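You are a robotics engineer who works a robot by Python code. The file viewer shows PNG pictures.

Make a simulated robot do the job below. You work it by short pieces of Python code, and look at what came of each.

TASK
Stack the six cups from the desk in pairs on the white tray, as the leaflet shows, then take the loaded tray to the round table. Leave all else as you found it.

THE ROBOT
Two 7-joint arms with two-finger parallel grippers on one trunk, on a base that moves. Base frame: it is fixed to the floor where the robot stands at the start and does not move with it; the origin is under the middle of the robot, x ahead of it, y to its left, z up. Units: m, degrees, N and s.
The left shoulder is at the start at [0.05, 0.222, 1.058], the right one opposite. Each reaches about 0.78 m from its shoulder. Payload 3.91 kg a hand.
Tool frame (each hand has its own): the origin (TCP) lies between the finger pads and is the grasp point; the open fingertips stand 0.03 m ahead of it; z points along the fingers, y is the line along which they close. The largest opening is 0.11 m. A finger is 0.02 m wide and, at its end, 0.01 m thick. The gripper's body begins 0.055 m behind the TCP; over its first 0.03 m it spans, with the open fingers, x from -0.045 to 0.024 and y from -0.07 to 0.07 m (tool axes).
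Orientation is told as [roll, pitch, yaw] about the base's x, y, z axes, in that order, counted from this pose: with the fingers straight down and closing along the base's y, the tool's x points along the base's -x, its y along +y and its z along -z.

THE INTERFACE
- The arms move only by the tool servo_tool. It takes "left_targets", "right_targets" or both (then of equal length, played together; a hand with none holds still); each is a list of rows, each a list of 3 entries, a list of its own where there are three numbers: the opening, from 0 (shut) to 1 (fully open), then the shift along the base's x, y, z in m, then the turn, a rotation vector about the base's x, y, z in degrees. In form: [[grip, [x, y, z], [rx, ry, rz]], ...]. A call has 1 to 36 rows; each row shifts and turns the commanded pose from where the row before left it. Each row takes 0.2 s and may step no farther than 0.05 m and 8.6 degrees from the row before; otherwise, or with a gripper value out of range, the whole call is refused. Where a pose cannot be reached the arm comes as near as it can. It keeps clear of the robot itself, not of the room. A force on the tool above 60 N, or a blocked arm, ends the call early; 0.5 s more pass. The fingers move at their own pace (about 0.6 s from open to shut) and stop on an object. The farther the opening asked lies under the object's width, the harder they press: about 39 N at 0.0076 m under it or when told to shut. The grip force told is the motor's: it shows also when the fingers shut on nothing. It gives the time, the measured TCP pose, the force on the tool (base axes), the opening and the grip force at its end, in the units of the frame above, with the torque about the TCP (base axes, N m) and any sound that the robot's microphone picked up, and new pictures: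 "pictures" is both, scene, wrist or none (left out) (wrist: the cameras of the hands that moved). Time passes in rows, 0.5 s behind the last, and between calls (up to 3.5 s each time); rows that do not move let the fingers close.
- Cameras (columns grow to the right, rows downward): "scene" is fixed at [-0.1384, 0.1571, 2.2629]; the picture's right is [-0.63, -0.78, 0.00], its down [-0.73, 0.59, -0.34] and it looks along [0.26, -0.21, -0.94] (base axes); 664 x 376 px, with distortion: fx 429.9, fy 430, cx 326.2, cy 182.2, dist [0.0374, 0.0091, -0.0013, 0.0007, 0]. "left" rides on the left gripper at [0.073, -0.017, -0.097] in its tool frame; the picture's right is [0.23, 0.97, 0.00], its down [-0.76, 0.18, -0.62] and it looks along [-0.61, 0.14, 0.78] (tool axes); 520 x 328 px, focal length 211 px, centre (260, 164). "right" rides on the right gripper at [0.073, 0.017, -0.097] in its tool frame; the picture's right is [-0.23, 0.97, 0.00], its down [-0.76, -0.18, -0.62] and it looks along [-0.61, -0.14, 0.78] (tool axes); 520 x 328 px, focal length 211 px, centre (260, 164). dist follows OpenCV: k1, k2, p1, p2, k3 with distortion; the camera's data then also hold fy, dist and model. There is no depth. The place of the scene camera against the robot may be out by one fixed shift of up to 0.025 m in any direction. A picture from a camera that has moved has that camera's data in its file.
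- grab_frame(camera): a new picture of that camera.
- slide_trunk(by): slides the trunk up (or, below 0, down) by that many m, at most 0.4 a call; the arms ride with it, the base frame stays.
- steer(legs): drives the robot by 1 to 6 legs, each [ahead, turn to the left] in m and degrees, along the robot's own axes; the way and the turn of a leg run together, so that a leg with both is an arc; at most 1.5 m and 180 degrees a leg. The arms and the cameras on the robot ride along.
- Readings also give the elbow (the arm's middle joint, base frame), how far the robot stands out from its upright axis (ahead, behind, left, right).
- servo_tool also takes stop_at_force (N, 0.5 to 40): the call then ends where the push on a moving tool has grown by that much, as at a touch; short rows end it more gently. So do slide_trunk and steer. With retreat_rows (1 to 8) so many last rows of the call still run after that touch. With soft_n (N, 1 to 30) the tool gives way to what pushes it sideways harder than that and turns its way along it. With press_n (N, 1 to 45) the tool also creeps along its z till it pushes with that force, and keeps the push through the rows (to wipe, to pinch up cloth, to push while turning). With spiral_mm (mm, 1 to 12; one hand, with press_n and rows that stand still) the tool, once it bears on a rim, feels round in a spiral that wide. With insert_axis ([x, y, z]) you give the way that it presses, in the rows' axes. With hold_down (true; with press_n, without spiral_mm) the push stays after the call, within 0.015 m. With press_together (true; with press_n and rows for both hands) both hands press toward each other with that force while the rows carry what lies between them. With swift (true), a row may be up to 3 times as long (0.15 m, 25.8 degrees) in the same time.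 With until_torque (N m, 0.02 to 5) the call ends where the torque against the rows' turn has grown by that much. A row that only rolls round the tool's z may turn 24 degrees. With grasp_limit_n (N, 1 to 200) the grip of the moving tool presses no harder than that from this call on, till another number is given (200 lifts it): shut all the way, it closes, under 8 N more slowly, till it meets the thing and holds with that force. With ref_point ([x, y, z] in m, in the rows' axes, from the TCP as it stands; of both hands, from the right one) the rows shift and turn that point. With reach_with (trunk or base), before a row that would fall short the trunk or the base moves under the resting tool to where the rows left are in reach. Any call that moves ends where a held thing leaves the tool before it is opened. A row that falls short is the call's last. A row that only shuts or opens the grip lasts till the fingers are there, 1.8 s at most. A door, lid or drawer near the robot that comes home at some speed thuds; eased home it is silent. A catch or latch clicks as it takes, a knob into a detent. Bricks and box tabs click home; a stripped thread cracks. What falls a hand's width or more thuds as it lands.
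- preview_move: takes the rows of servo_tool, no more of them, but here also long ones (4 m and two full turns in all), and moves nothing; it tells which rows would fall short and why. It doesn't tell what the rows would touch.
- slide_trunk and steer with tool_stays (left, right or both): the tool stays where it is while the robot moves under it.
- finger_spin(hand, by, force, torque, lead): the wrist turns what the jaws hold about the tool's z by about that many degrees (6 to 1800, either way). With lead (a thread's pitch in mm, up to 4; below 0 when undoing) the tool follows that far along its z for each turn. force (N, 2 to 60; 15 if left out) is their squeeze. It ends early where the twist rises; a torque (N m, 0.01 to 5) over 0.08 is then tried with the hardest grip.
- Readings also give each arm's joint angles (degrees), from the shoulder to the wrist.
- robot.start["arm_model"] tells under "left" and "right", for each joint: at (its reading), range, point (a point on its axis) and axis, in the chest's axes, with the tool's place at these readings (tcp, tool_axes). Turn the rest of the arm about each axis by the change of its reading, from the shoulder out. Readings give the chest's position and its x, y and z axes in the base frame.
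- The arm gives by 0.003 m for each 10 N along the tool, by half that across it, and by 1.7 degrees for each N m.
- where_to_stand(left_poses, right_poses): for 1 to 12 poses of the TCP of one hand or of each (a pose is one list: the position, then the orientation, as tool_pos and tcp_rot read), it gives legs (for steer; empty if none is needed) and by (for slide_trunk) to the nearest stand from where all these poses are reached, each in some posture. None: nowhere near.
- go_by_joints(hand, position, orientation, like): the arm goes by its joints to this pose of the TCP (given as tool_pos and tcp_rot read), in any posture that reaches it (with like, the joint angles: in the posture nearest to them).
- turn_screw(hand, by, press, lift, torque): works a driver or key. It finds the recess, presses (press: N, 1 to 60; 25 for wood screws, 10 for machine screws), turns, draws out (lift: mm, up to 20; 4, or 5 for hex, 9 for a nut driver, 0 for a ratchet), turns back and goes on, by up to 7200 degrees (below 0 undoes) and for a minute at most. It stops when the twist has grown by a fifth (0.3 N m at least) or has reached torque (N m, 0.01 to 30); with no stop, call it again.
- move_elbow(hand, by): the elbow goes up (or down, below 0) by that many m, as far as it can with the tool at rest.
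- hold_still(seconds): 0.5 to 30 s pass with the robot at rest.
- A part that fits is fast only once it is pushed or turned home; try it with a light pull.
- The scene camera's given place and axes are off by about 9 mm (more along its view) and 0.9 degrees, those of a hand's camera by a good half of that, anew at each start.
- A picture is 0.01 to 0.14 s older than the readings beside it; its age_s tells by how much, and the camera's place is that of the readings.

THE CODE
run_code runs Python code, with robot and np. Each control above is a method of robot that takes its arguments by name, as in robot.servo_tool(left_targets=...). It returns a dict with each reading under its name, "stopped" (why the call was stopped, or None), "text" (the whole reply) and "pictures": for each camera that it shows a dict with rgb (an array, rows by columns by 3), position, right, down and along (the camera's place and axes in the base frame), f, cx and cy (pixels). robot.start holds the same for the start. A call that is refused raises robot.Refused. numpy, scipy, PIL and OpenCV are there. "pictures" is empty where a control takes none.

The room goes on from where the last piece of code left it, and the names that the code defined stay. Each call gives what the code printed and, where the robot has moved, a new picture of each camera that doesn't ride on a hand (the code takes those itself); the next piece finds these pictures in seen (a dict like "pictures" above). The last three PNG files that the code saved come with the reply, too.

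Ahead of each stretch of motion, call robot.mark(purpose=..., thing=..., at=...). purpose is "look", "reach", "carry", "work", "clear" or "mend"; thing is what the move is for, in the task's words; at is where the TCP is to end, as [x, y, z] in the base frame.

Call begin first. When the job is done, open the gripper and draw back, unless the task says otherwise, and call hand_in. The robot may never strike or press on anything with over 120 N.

Request:
begin()

```text
The code runs in /workdir/runs/start0.
time: 0.0
left_tool_pos: [0.3599, 0.1833, 0.9698]
left_tcp_rot: [0.1, -0.1, 0.0]
left_force: [-0.2, 0.3, 0.9]
left_moment: [0.0, -0.02, -0.04]
left_finger_gap: 0.11
left_grasp_force: 0.0
left_joint angles: [103.2, 51.8, -84.2, 120.0, 105.4, -99.7, 70.0]
left_elbow: [0.2418, 0.4407, 1.1058]
right_tool_pos: [0.3915, -0.0962, 1.024]
right_tcp_rot: [0.0, 0.0, -0.1]
right_force: [1.1, -0.3, -0.6]
right_moment: [0.01, -0.02, 0.03]
right_finger_gap: 0.1097
right_grasp_force: 0.1
right_joint angles: [98.5, 29.4, -70.1, 102.9, -76.6, 111.5, -102.6]
right_elbow: [0.3142, -0.3527, 1.1009]
trunk travel left (down, up): [-0.3, 0.182]
robot x, y, heading: [0.0052, -0.0019, 0.1]
stands out: [0.437, 0.293, 0.505, 0.417]
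chest position: [-0.0, -0.0001, 1.0573]
chest axes: [[1.0, 0.0, 0.0], [0.0, 1.0, 0.0], [0.0, 0.0, 1.0]]
at 0 s; pictures: scene
```

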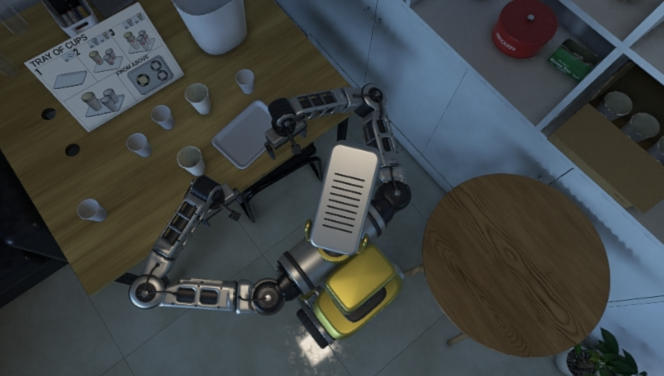

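```python
from PIL import Image
import cv2, json
print(robot.start.keys())
sc=robot.start['pictures']['scene']
print({k:v for k,v in sc.items() if k!='rgb'})
def save(p,name,s=2,crop=None):
    im=Image.fromarray(p['rgb'] if isinstance(p,dict) else p)
    if crop: im=im.crop(crop)
    im=im.resize((int(im.width*s),int(im.height*s)),Image.LANCZOS)
    im.save(name)
save(sc,'s0.png',4,(0,0,332,260))
L=robot.grab_frame(camera='left'); R=robot.grab_frame(camera='right')
print(L.keys())
L0=L['pictures']['left']; R0=R['pictures']['right']
save(L0,'l0.png',2.5); save(R0,'r0.png',2.5)
print({k:v for k,v in L0.items() if k!='rgb'})
print({k:v for k,v in R0.items() if k!='rgb'})
print(robot.start['arm_model'])
```

```text
dict_keys(['stopped', 'text', 'time', 'left_tool_pos', 'left_tcp_rot', 'left_force', 'left_moment', 'left_finger_gap', 'left_grasp_force', 'left_joint angles', 'left_elbow', 'right_tool_pos', 'right_tcp_rot', 'right_force', 'right_moment', 'right_finger_gap', 'right_grasp_force', 'right_joint angles', 'right_elbow', 'trunk travel left (down, up)', 'robot x, y, heading', 'stands out', 'chest position', 'chest axes', 'pictures', 'arm_model'])
{'position': array([-0.1384,  0.1571,  2.2629]), 'right': array([-0.6304, -0.7763,  0.    ]), 'down': array([-0.7299,  0.5928, -0.3404]), 'along': array([ 0.2642, -0.2146, -0.9403]), 'f': 429.9, 'cx': 326.2, 'cy': 182.2, 'fy': 430.0, 'dist': array([ 0.0374,  0.0091, -0.0013,  0.0007,  0.    ]), 'model': 'radial', 'age_s': 0.041}
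dict_keys(['stopped', 'text', 'taken', 'pictures'])
{'position': array([0.2872, 0.1675, 1.0674]), 'right': array([-0.2258,  0.9742, -0.0014]), 'down': array([0.7625, 0.1776, 0.6221]), 'along': array([ 0.6063,  0.1394, -0.783 ]), 'f': 211.3, 'cx': 260.0, 'cy': 164.0, 'age_s': 0.034}
{'position': array([ 0.3184, -0.0781,  1.1217]), 'right': array([2.276e-01, 9.737e-01, 5.000e-04]), 'down': array([ 0.7626, -0.1786,  0.6217]), 'along': array([ 0.6056, -0.1411, -0.7832]), 'f': 211.3, 'cx': 260.0, 'cy': 164.0, 'age_s': 0.054}
{'left': {'at': [103.18, 51.75, -84.16, 120.02, 105.35, -99.74, 70.02], 'range': [[-66.0, 170.0], [-23.0, 147.0], [-147.0, 147.0], [2.0, 144.0], [-164.0, 164.0], [-115.0, 115.0], [-172.0, 172.0]], 'point': [[0.05, 0.1578, 0.0], [0.05, 0.2222, 0.0], [0.1038, 0.2924, 0.0126], [0.2441, 0.4436, 0.0475], [0.293, 0.3657, 0.0684], [0.359, 0.1843, 0.1015], [0.359, 0.1843, 0.0465]], 'axis': [[0.0, -1.0, 0.0], [-0.228, 0.0, 0.9737], [-0.6028, -0.7853, -0.1411], [0.3046, -0.063, -0.9504], [-0.337, 0.9261, -0.1694], [-0.9397, -0.3419, 0.0001], [0.0, 0.0003, 1.0]], 'slides': [False, False, False, False, False, False, False], 'tcp': [0.359, 0.1843, -0.0885], 'tool_axes': [[-1.0, -0.0002, 0.0], [-0.0002, 1.0, -0.0003], [0.0, -0.0003, -1.0]]}, 'right': {'at': [98.51, 29.41, -70.08, 102.89, -76.57, 111.47, -102.64], 'range': [[-66.0, 170.0], [-23.0, 147.0], [-147.0, 147.0], [2.0, 144.0], [-164.0, 164.0], [-115.0, 115.0], [-172.0, 172.0]], 'point': [[0.05, -0.1578, 0.0], [0.05, -0.2222, 0.0], [0.1269, -0.2661, 0.0115], [0.3145, -0.352, 0.0464], [0.3519, -0.2743, 0.0845], [0.3918, -0.0965, 0.1562], [0.3918, -0.0964, 0.1012]], 'axis': [[0.0, -1.0, 0.0], [0.1479, 0.0, -0.989], [0.8615, -0.4911, 0.1288], [-0.3045, -0.2967, 0.9051], [0.2039, 0.9079, 0.3662], [-0.9757, 0.219, 0.0002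], [-0.0002, 0.0003, -1.0]], 'slides': [False, False, False, False, False, False, False], 'tcp': [0.3918, -0.0964, -0.0338], 'tool_axes': [[-1.0, 0.0002, 0.0002], [0.0002, 1.0, 0.0003], [-0.0002, 0.0003, -1.0]]}}
at 0 s; pictures: s0.png, l0.png, r0.png
```

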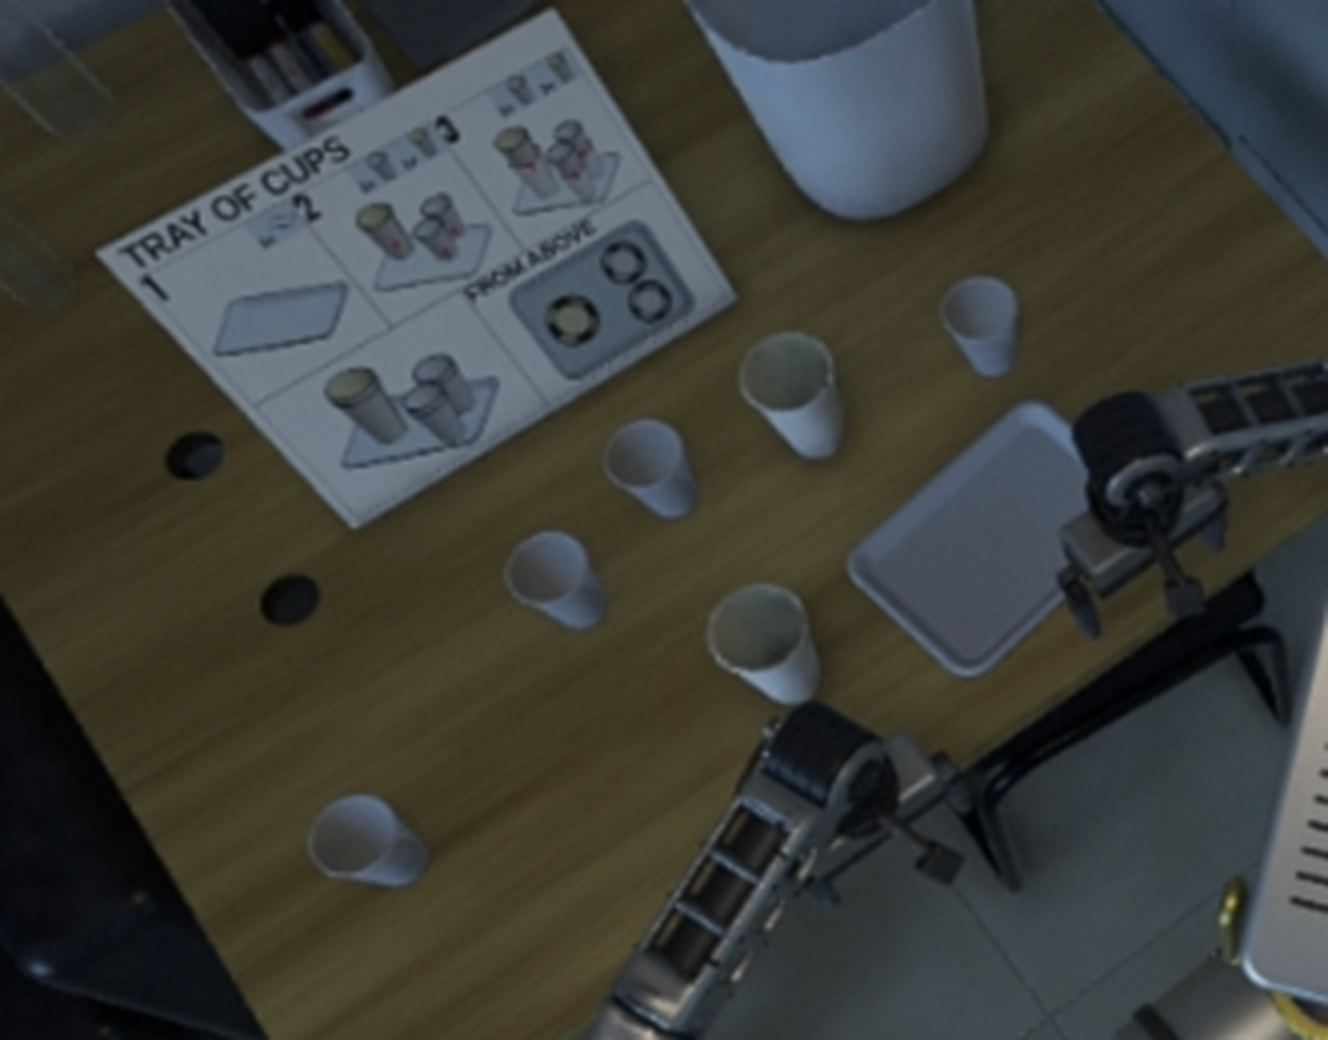

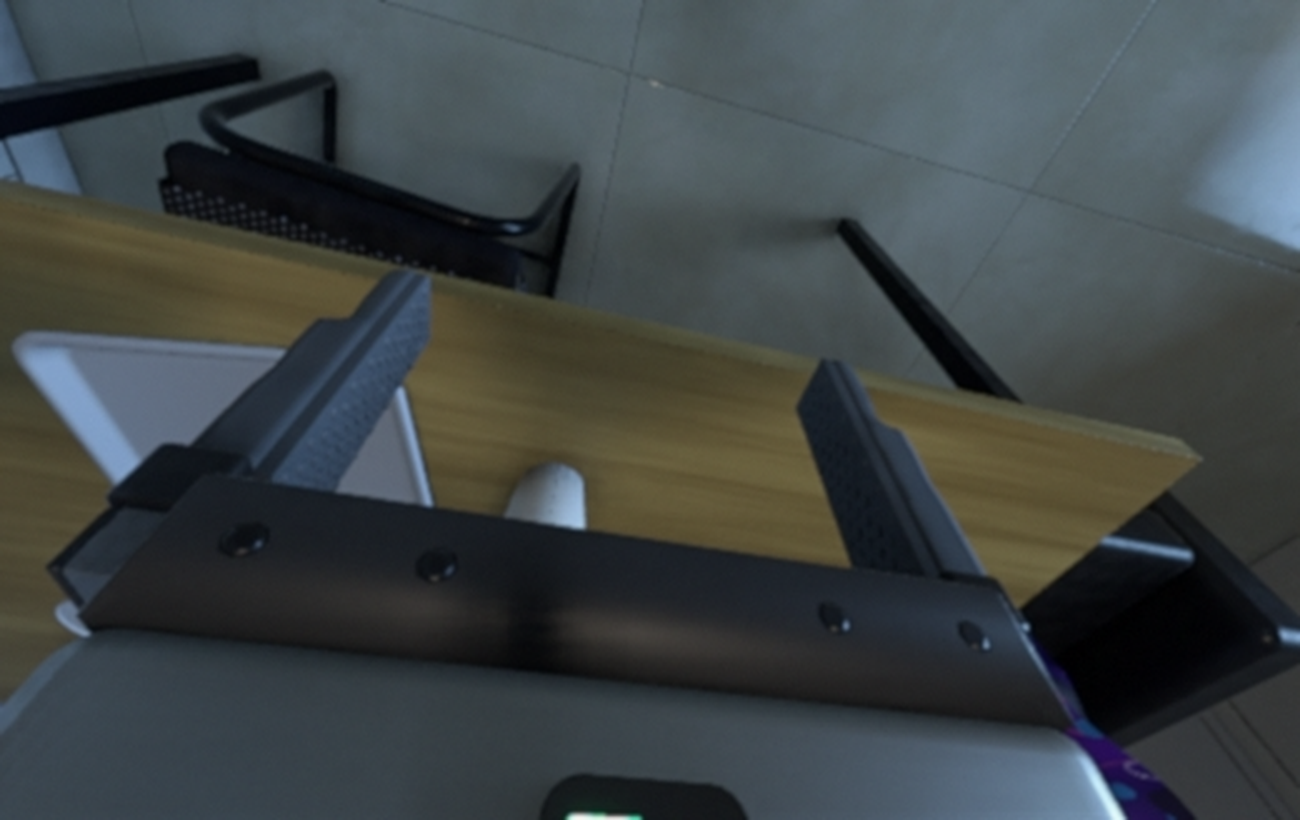

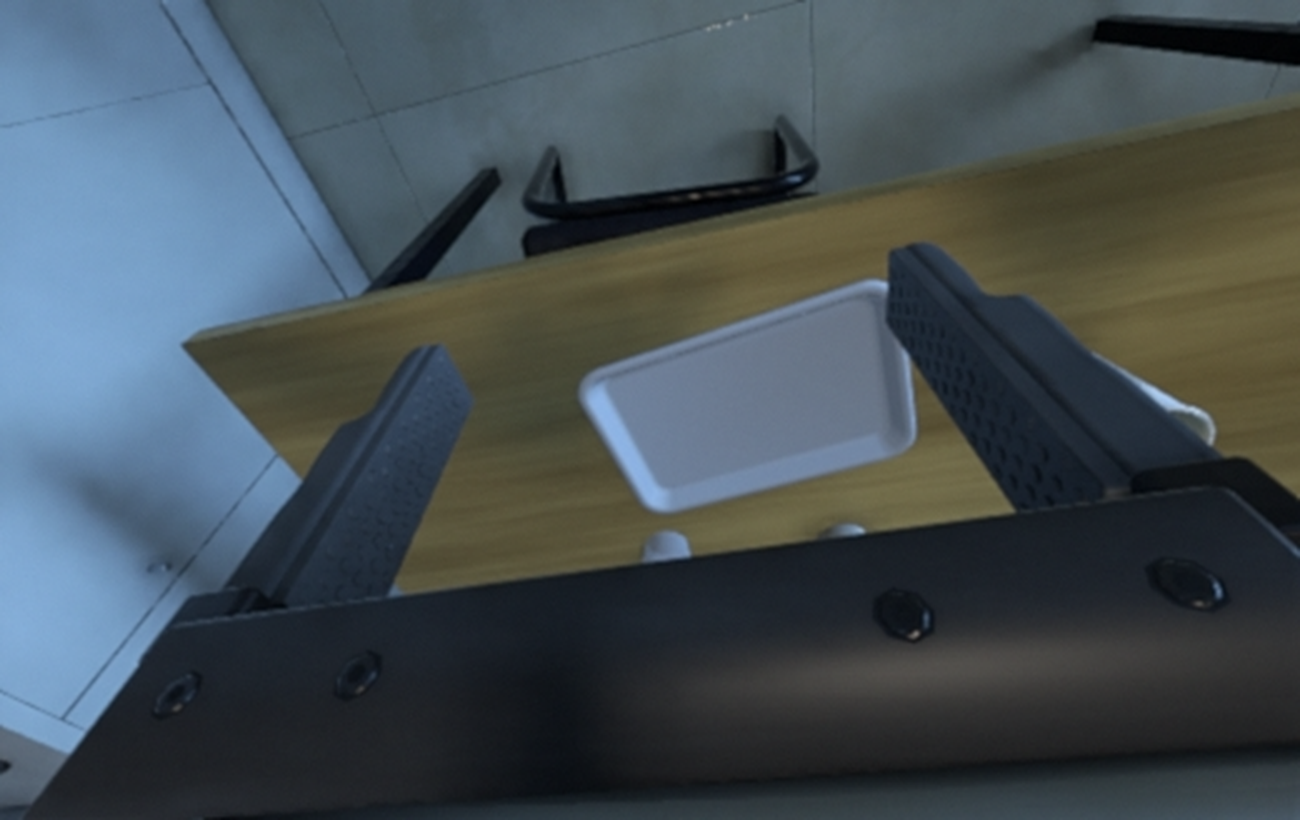

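```python
def avg(cam,n=8):
    ps=[robot.grab_frame(camera=cam)['pictures'][cam] for i in range(n)]
    p=dict(ps[0]); p['f32']=np.mean([q['rgb'].astype(np.float32) for q in ps],0); p['rgb']=np.clip(p['f32'],0,255).astype(np.uint8)
    return p
def Rm(p):
    R=np.array([p['right'],p['down'],p['along']],float)
    u,s,vt=np.linalg.svd(R); return u@vt
def Km(p): return np.array([[p['f'],0,p['cx']],[0,p.get('fy',p['f']),p['cy']],[0,0,1.]])
def dist(p): return np.array(p.get('dist',np.zeros(5)),float)
def proj(p,X):
    X=np.atleast_2d(np.array(X,float))
    c=(X-p['position'])@Rm(p).T
    x=c[:,0]/c[:,2]; y=c[:,1]/c[:,2]
    k1,k2,p1,p2,k3=dist(p); r2=x*x+y*y; rad=1+k1*r2+k2*r2**2+k3*r2**3
    xd=x*rad+2*p1*x*y+p2*(r2+2*x*x); yd=y*rad+p1*(r2+2*y*y)+2*p2*x*y
    K=Km(p)
    return np.stack([K[0,0]*xd+K[0,2],K[1,1]*yd+K[1,2]],1)
def ray(p,uv):
    uv=np.array(uv,float).reshape(-1,1,2)
    n=cv2.undistortPoints(uv,Km(p),dist(p)).reshape(-1,2)
    d=np.c_[n,np.ones(len(n))]@Rm(p)
    return d/np.linalg.norm(d,axis=1,keepdims=True)
def onz(p,uv,z):
    d=ray(p,uv); t=(z-p['position'][2])/d[:,2]
    return p['position']+d*t[:,None]
def tri(*obs):
    A=np.zeros((3,3)); b=np.zeros(3)
    for p,uv in obs:
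        d=ray(p,uv)[0]; M=np.eye(3)-np.outer(d,d); A+=M; b+=M@p['position']
    X=np.linalg.solve(A,b)
    return X,[np.round(proj(p,X)[0]-uv,1) for p,uv in obs]
def ortho(p,xr,yr,z,res=0.001,gain=1.0):
    xs=np.arange(xr[1],xr[0],-res); ys=np.arange(yr[1],yr[0],-res)
    X,Y=np.meshgrid(xs,ys,indexing='ij')
    uv=proj(p,np.c_[X.ravel(),Y.ravel(),np.full(X.size,z)]).astype(np.float32)
    src=p.get('f32',p['rgb'].astype(np.float32))
    o=cv2.remap(src,uv[:,0].reshape(X.shape),uv[:,1].reshape(X.shape),cv2.INTER_CUBIC)
    return np.clip(o*gain,0,255).astype(np.uint8)
S0=avg('scene',16); L0=avg('left',4); R0=avg('right',4)
# tray corners
print(tri((S0,np.array([1034,400])/4-.375),(R0,np.array([660,513])/2.5-.3)))
print(tri((S0,np.array([847,567])/4-.375),(R0,np.array([914,446])/2.5-.3)))
print(tri((L0,np.array([14,340])/2.5-.3),(R0,np.array([581,385])/2.5-.3)))
print(tri((S0,np.array([92*4,295*4])/4-.375),(L0,np.array([1200,458])/2.5-.3)))
g=np.clip(S0['f32']*1.7,0,255).astype(np.uint8)
save(g,'s1.png',8,(20,0,190,136))
save(g,'s2.png',2.4)
```

```text
(array([ 0.71363683, -0.17569995,  0.77896978]), [array([-2.9,  2.5]), array([-5.8,  1.9])])
(array([0.65884949, 0.06045711, 0.8034615 ]), [array([-0.1,  2.5]), array([-2.4,  3.8])])
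(array([ 0.54785915, -0.18891077,  0.77611643]), [array([-0.1, -0.4]), array([0.1, 0.3])])
(array([0.47834108, 0.68410683, 0.7443473 ]), [array([-0.5, -0.9]), array([ 1.1, -1.4])])
at 0 s; pictures: s1.png, s2.png
```

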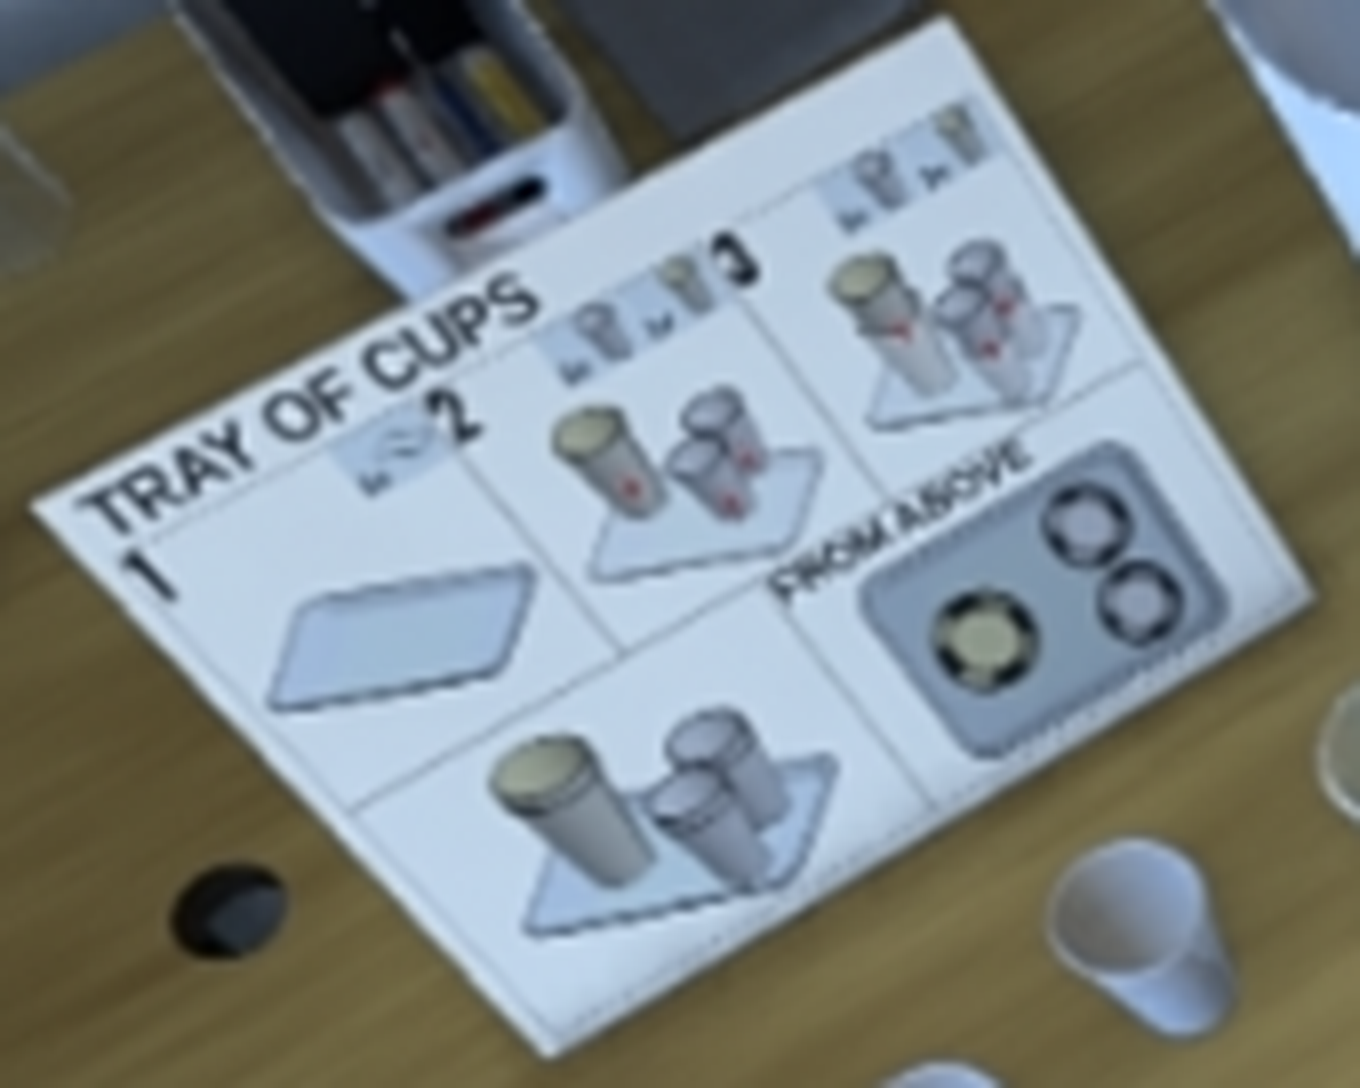

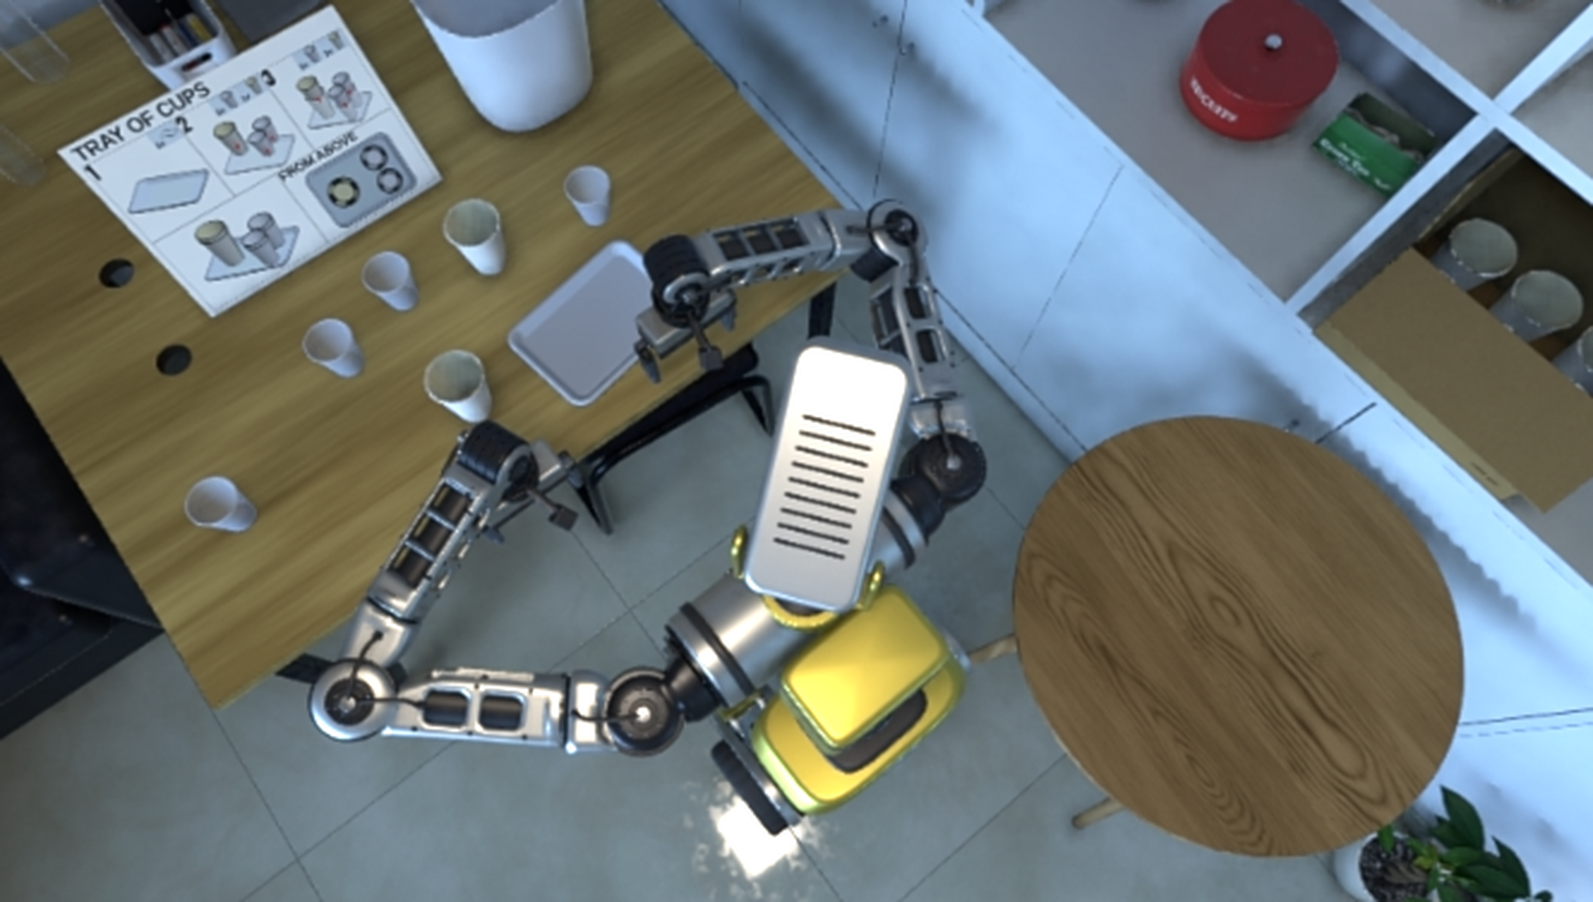

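```python
src=np.array([[30,505],[947,14],[1316,597],[549,1060]],np.float32)/8+np.array([20,0])-0.4375
H=cv2.getPerspectiveTransform(src.astype(np.float32),np.array([[0,0],[1400,0],[1400,1000],[0,1000]],np.float32))
w=cv2.warpPerspective(S0['f32'],H,(1400,1000),flags=cv2.INTER_LANCZOS4)
w=np.clip((w-20)*2.0,0,255).astype(np.uint8)
Image.fromarray(w).save('leaf.png')
o=ortho(S0,(0.3,1.3),(-0.65,0.8),0.75,0.001,1.7); Image.fromarray(o).save('ortho.png')
```

```text
at 0 s; pictures: leaf.png, ortho.png
```

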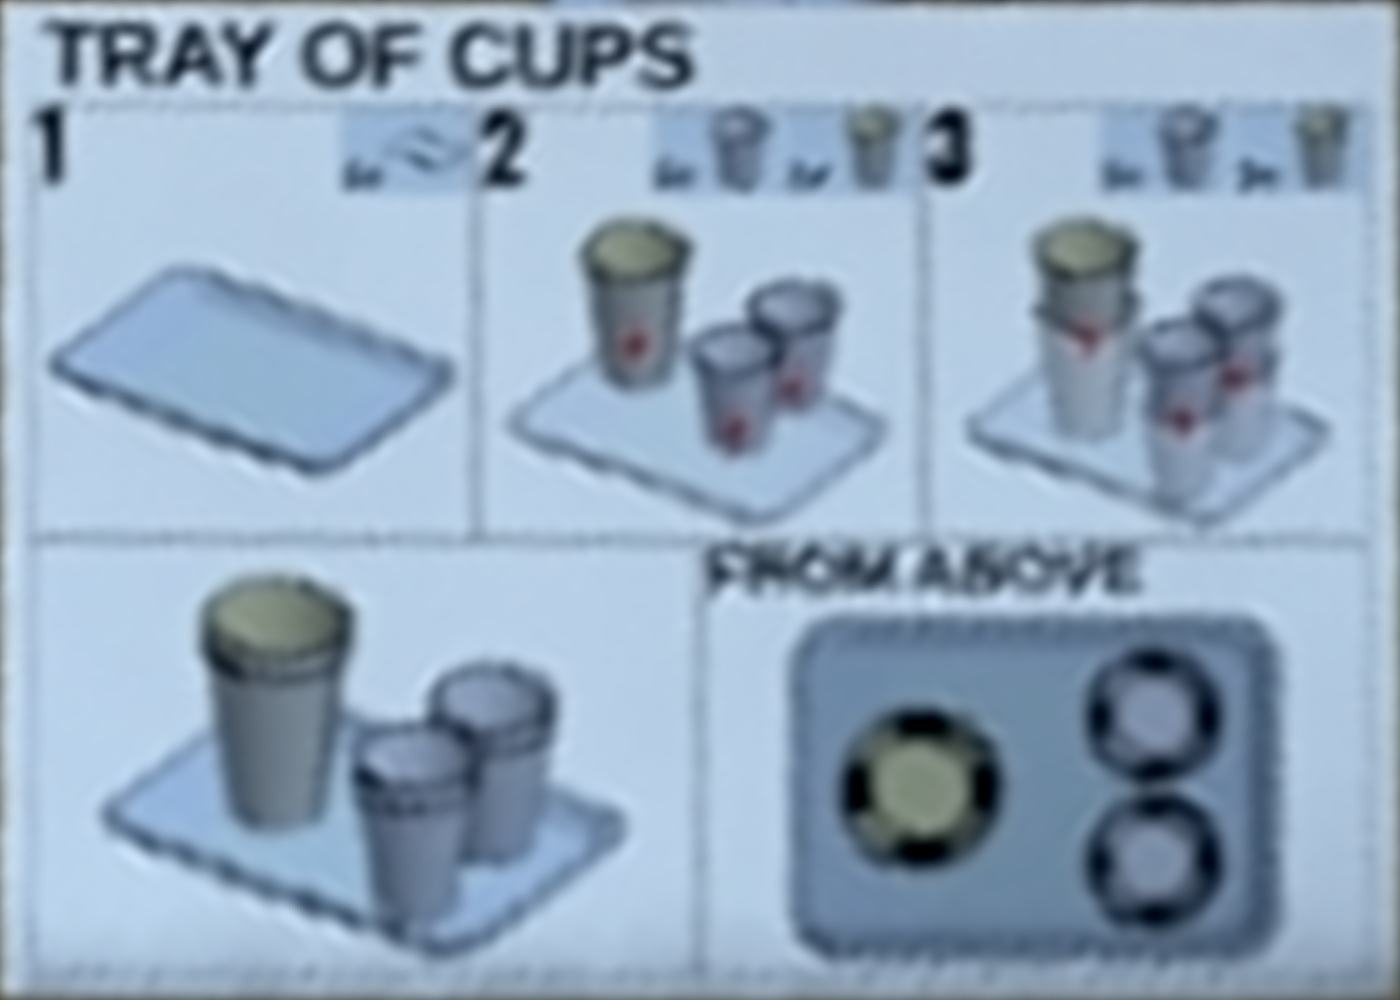

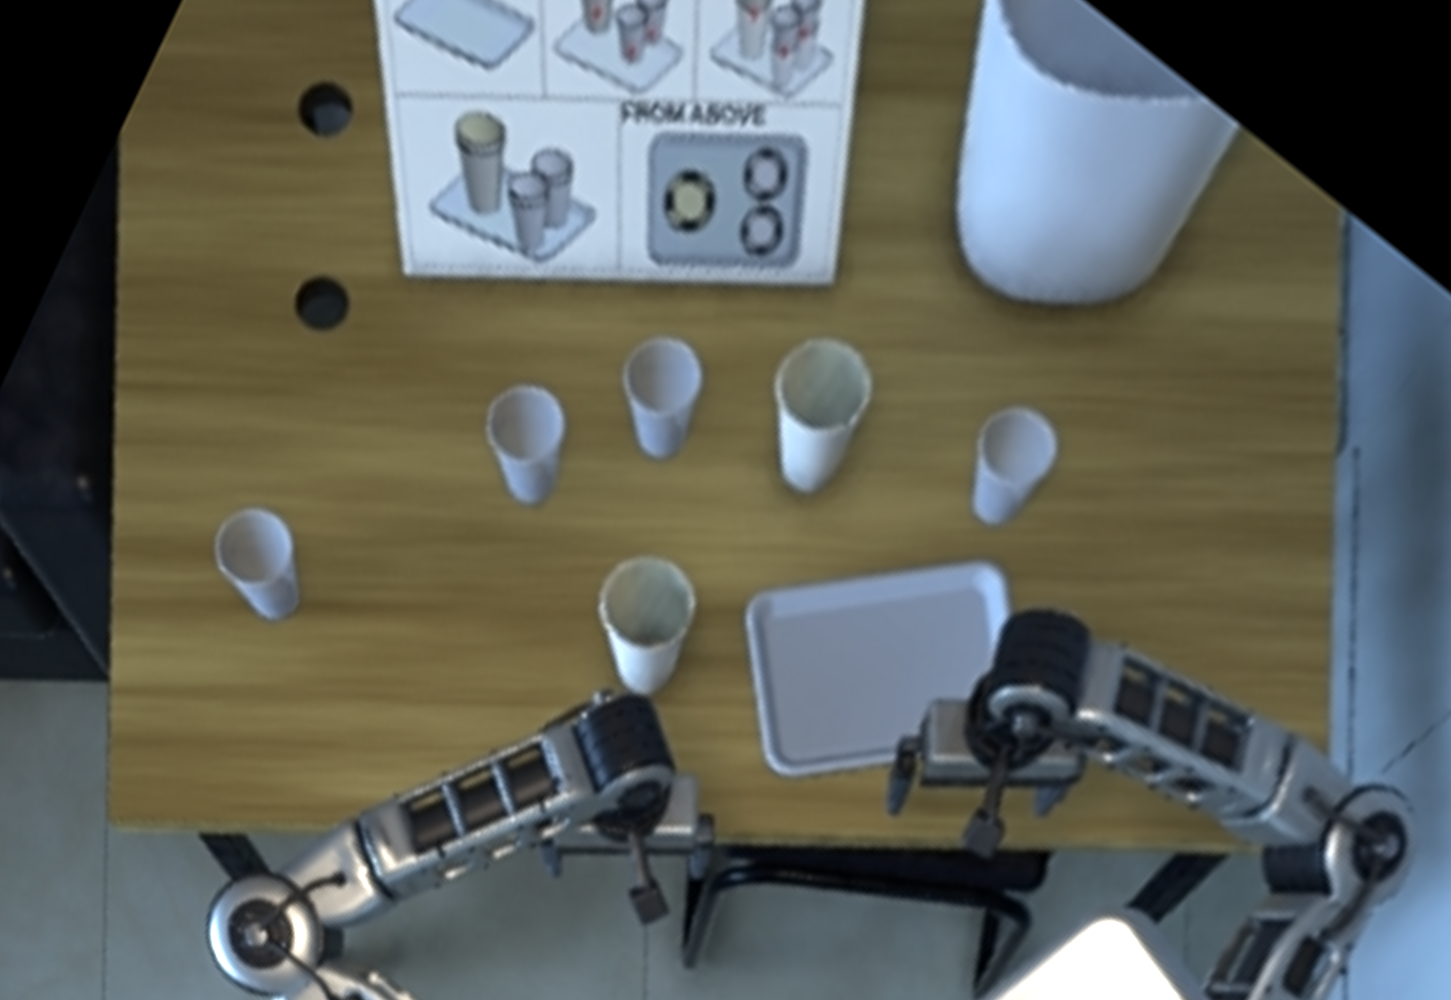

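```python
from PIL import ImageDraw
def zoom(p,name,crop,s,gain=1.5,pts=None,lines=None,grid=10):
    src=p.get('f32',p['rgb'].astype(np.float32))
    im=Image.fromarray(np.clip(src*gain,0,255).astype(np.uint8)).crop(crop)
    im=im.resize((im.width*s,im.height*s),Image.BICUBIC); d=ImageDraw.Draw(im)
    f=lambda u,v:((u-crop[0]+.5)*s-.5,(v-crop[1]+.5)*s-.5)
    if grid:
        for u in range(-(-crop[0]//grid)*grid,crop[2],grid):
            x,_=f(u,0); d.line([x,0,x,8],fill='yellow'); d.text((x+2,8),str(u),fill='yellow')
        for v in range(-(-crop[1]//grid)*grid,crop[3],grid):
            _,y=f(0,v); d.line([0,y,8,y],fill='yellow'); d.text((10,y-5),str(v),fill='yellow')
    if pts is not None:
        for u,v in pts:
            x,y=f(u,v); d.ellipse([x-2,y-2,x+2,y+2],fill='red')
    if lines is not None:
        for l in lines: d.line([f(u,v) for u,v in l],fill='lime',width=1)
    im.save(name); return im
from scipy.spatial.transform import Rotation as Rot
R_DOWN=np.diag([-1.,1,-1])
def toolR(rpy): return Rot.from_euler('xyz',rpy,degrees=True).as_matrix()@R_DOWN
st=robot.start
def tips(st,h):
    T=np.array(st[h+'_tool_pos']); R=toolR(st[h+'_tcp_rot']); g=st[h+'_finger_gap']/2
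    return np.array([T+R@np.array([x,s*y,0.03]) for s in(-1,1) for x in(-.01,.01) for y in (g,g+.01)])
zoom(R0,'a.png',(150,80,390,220),6,1.8,pts=proj(R0,tips(st,'right')))
zoom(L0,'b.png',(0,80,360,230),4,1.8,pts=proj(L0,tips(st,'left')))
pts=np.vstack([tips(st,'right'),tips(st,'left'),[st['left_elbow'],st['right_elbow'],[.05,.222,1.0573],[.05,-.222,1.0573],L0['position'],R0['position']]])
zoom(S0,'c.png',(120,70,420,320),5,1.8,pts=proj(S0,pts))
```

```text
at 0 s; pictures: a.png, b.png, c.png
```

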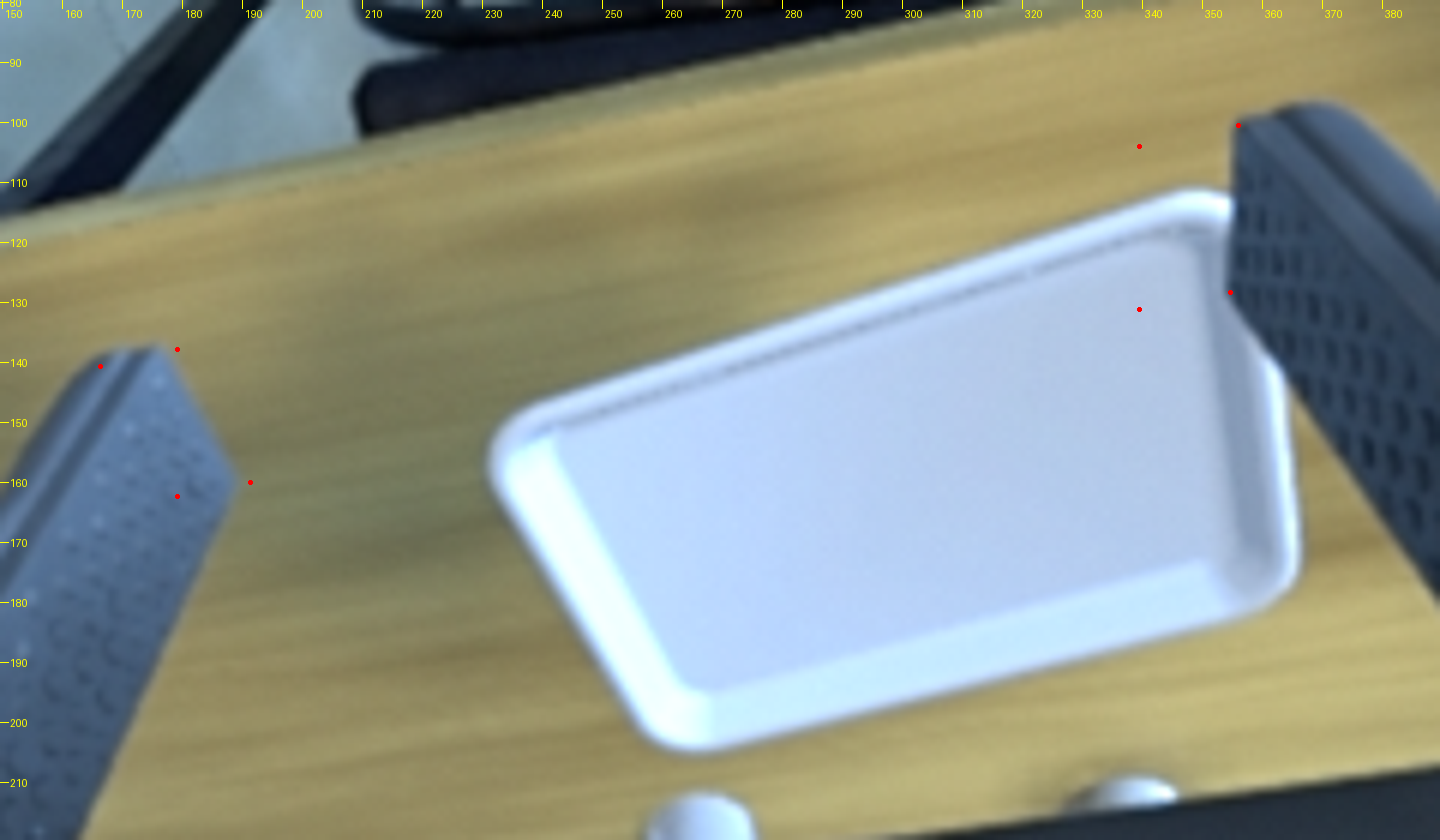

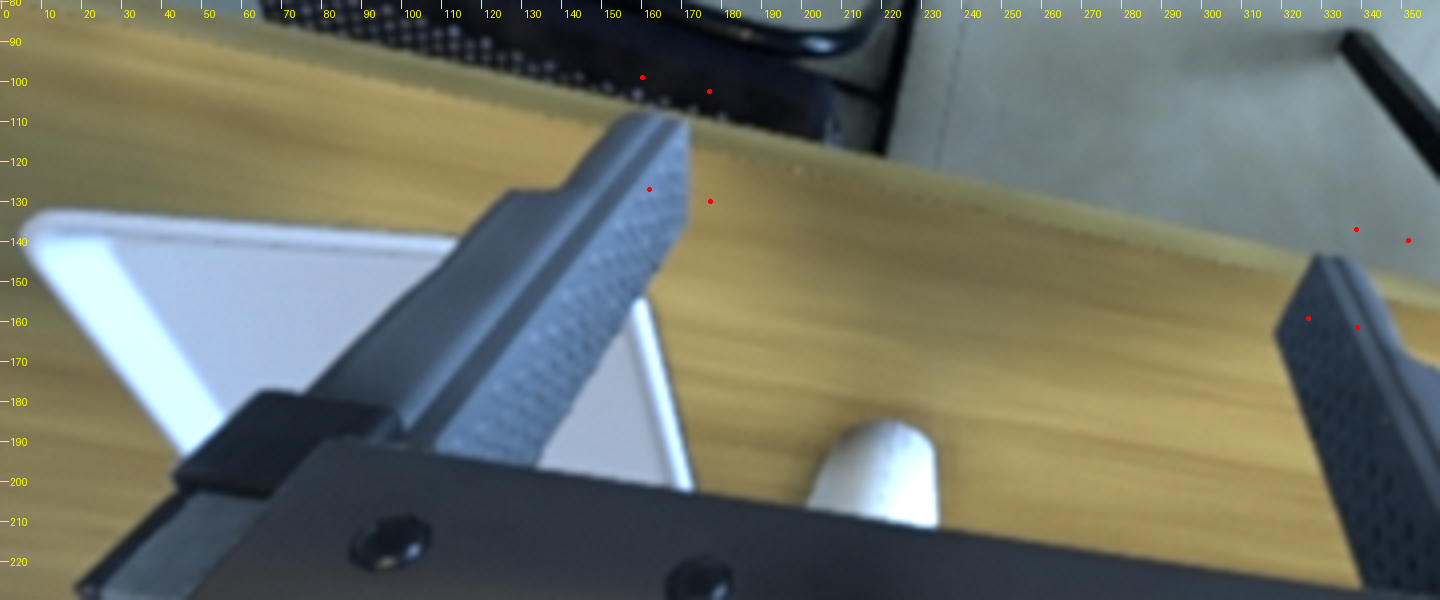

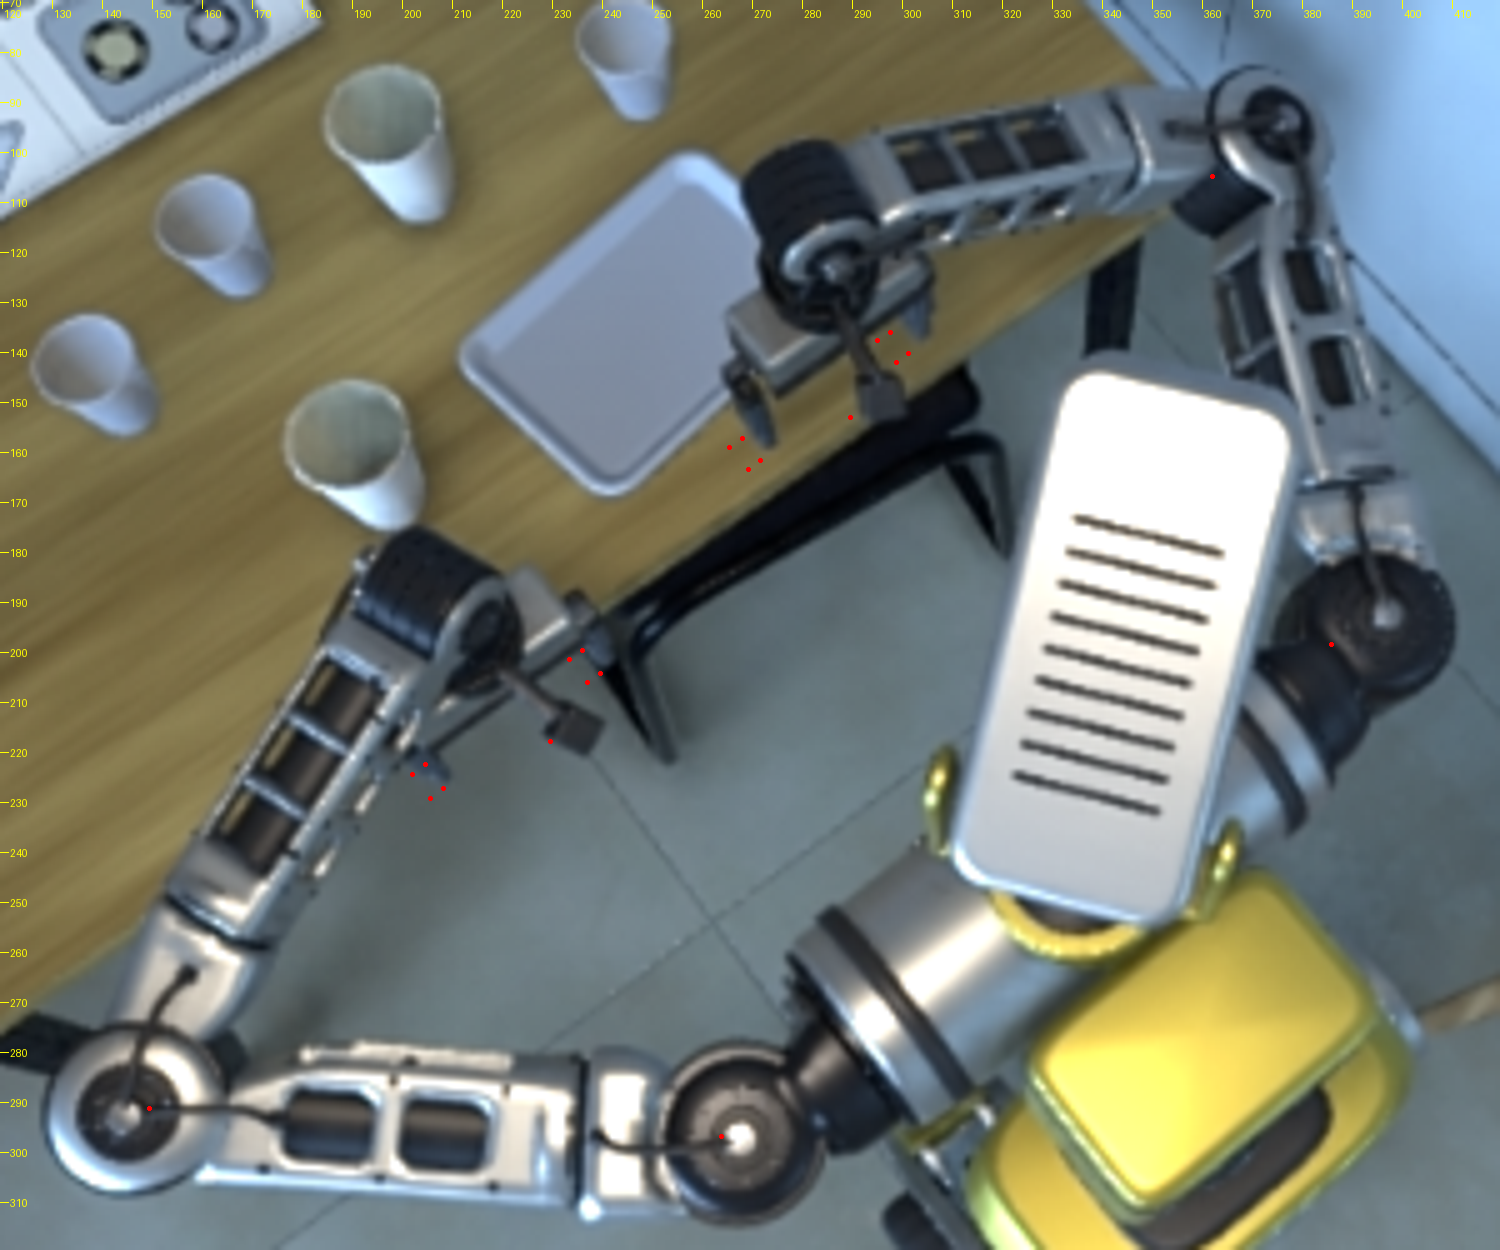

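```python
L0=avg('left',12); R0=avg('right',12)
zoom(L0,'a.png',(0,0,520,328),3,1.9,grid=20)
zoom(R0,'b.png',(0,0,520,328),3,1.9,grid=20)
zoom(S0,'c.png',(60,180,330,376),6,2.2,grid=10)
```

```text
at 0 s; pictures: a.png, b.png, c.png
```

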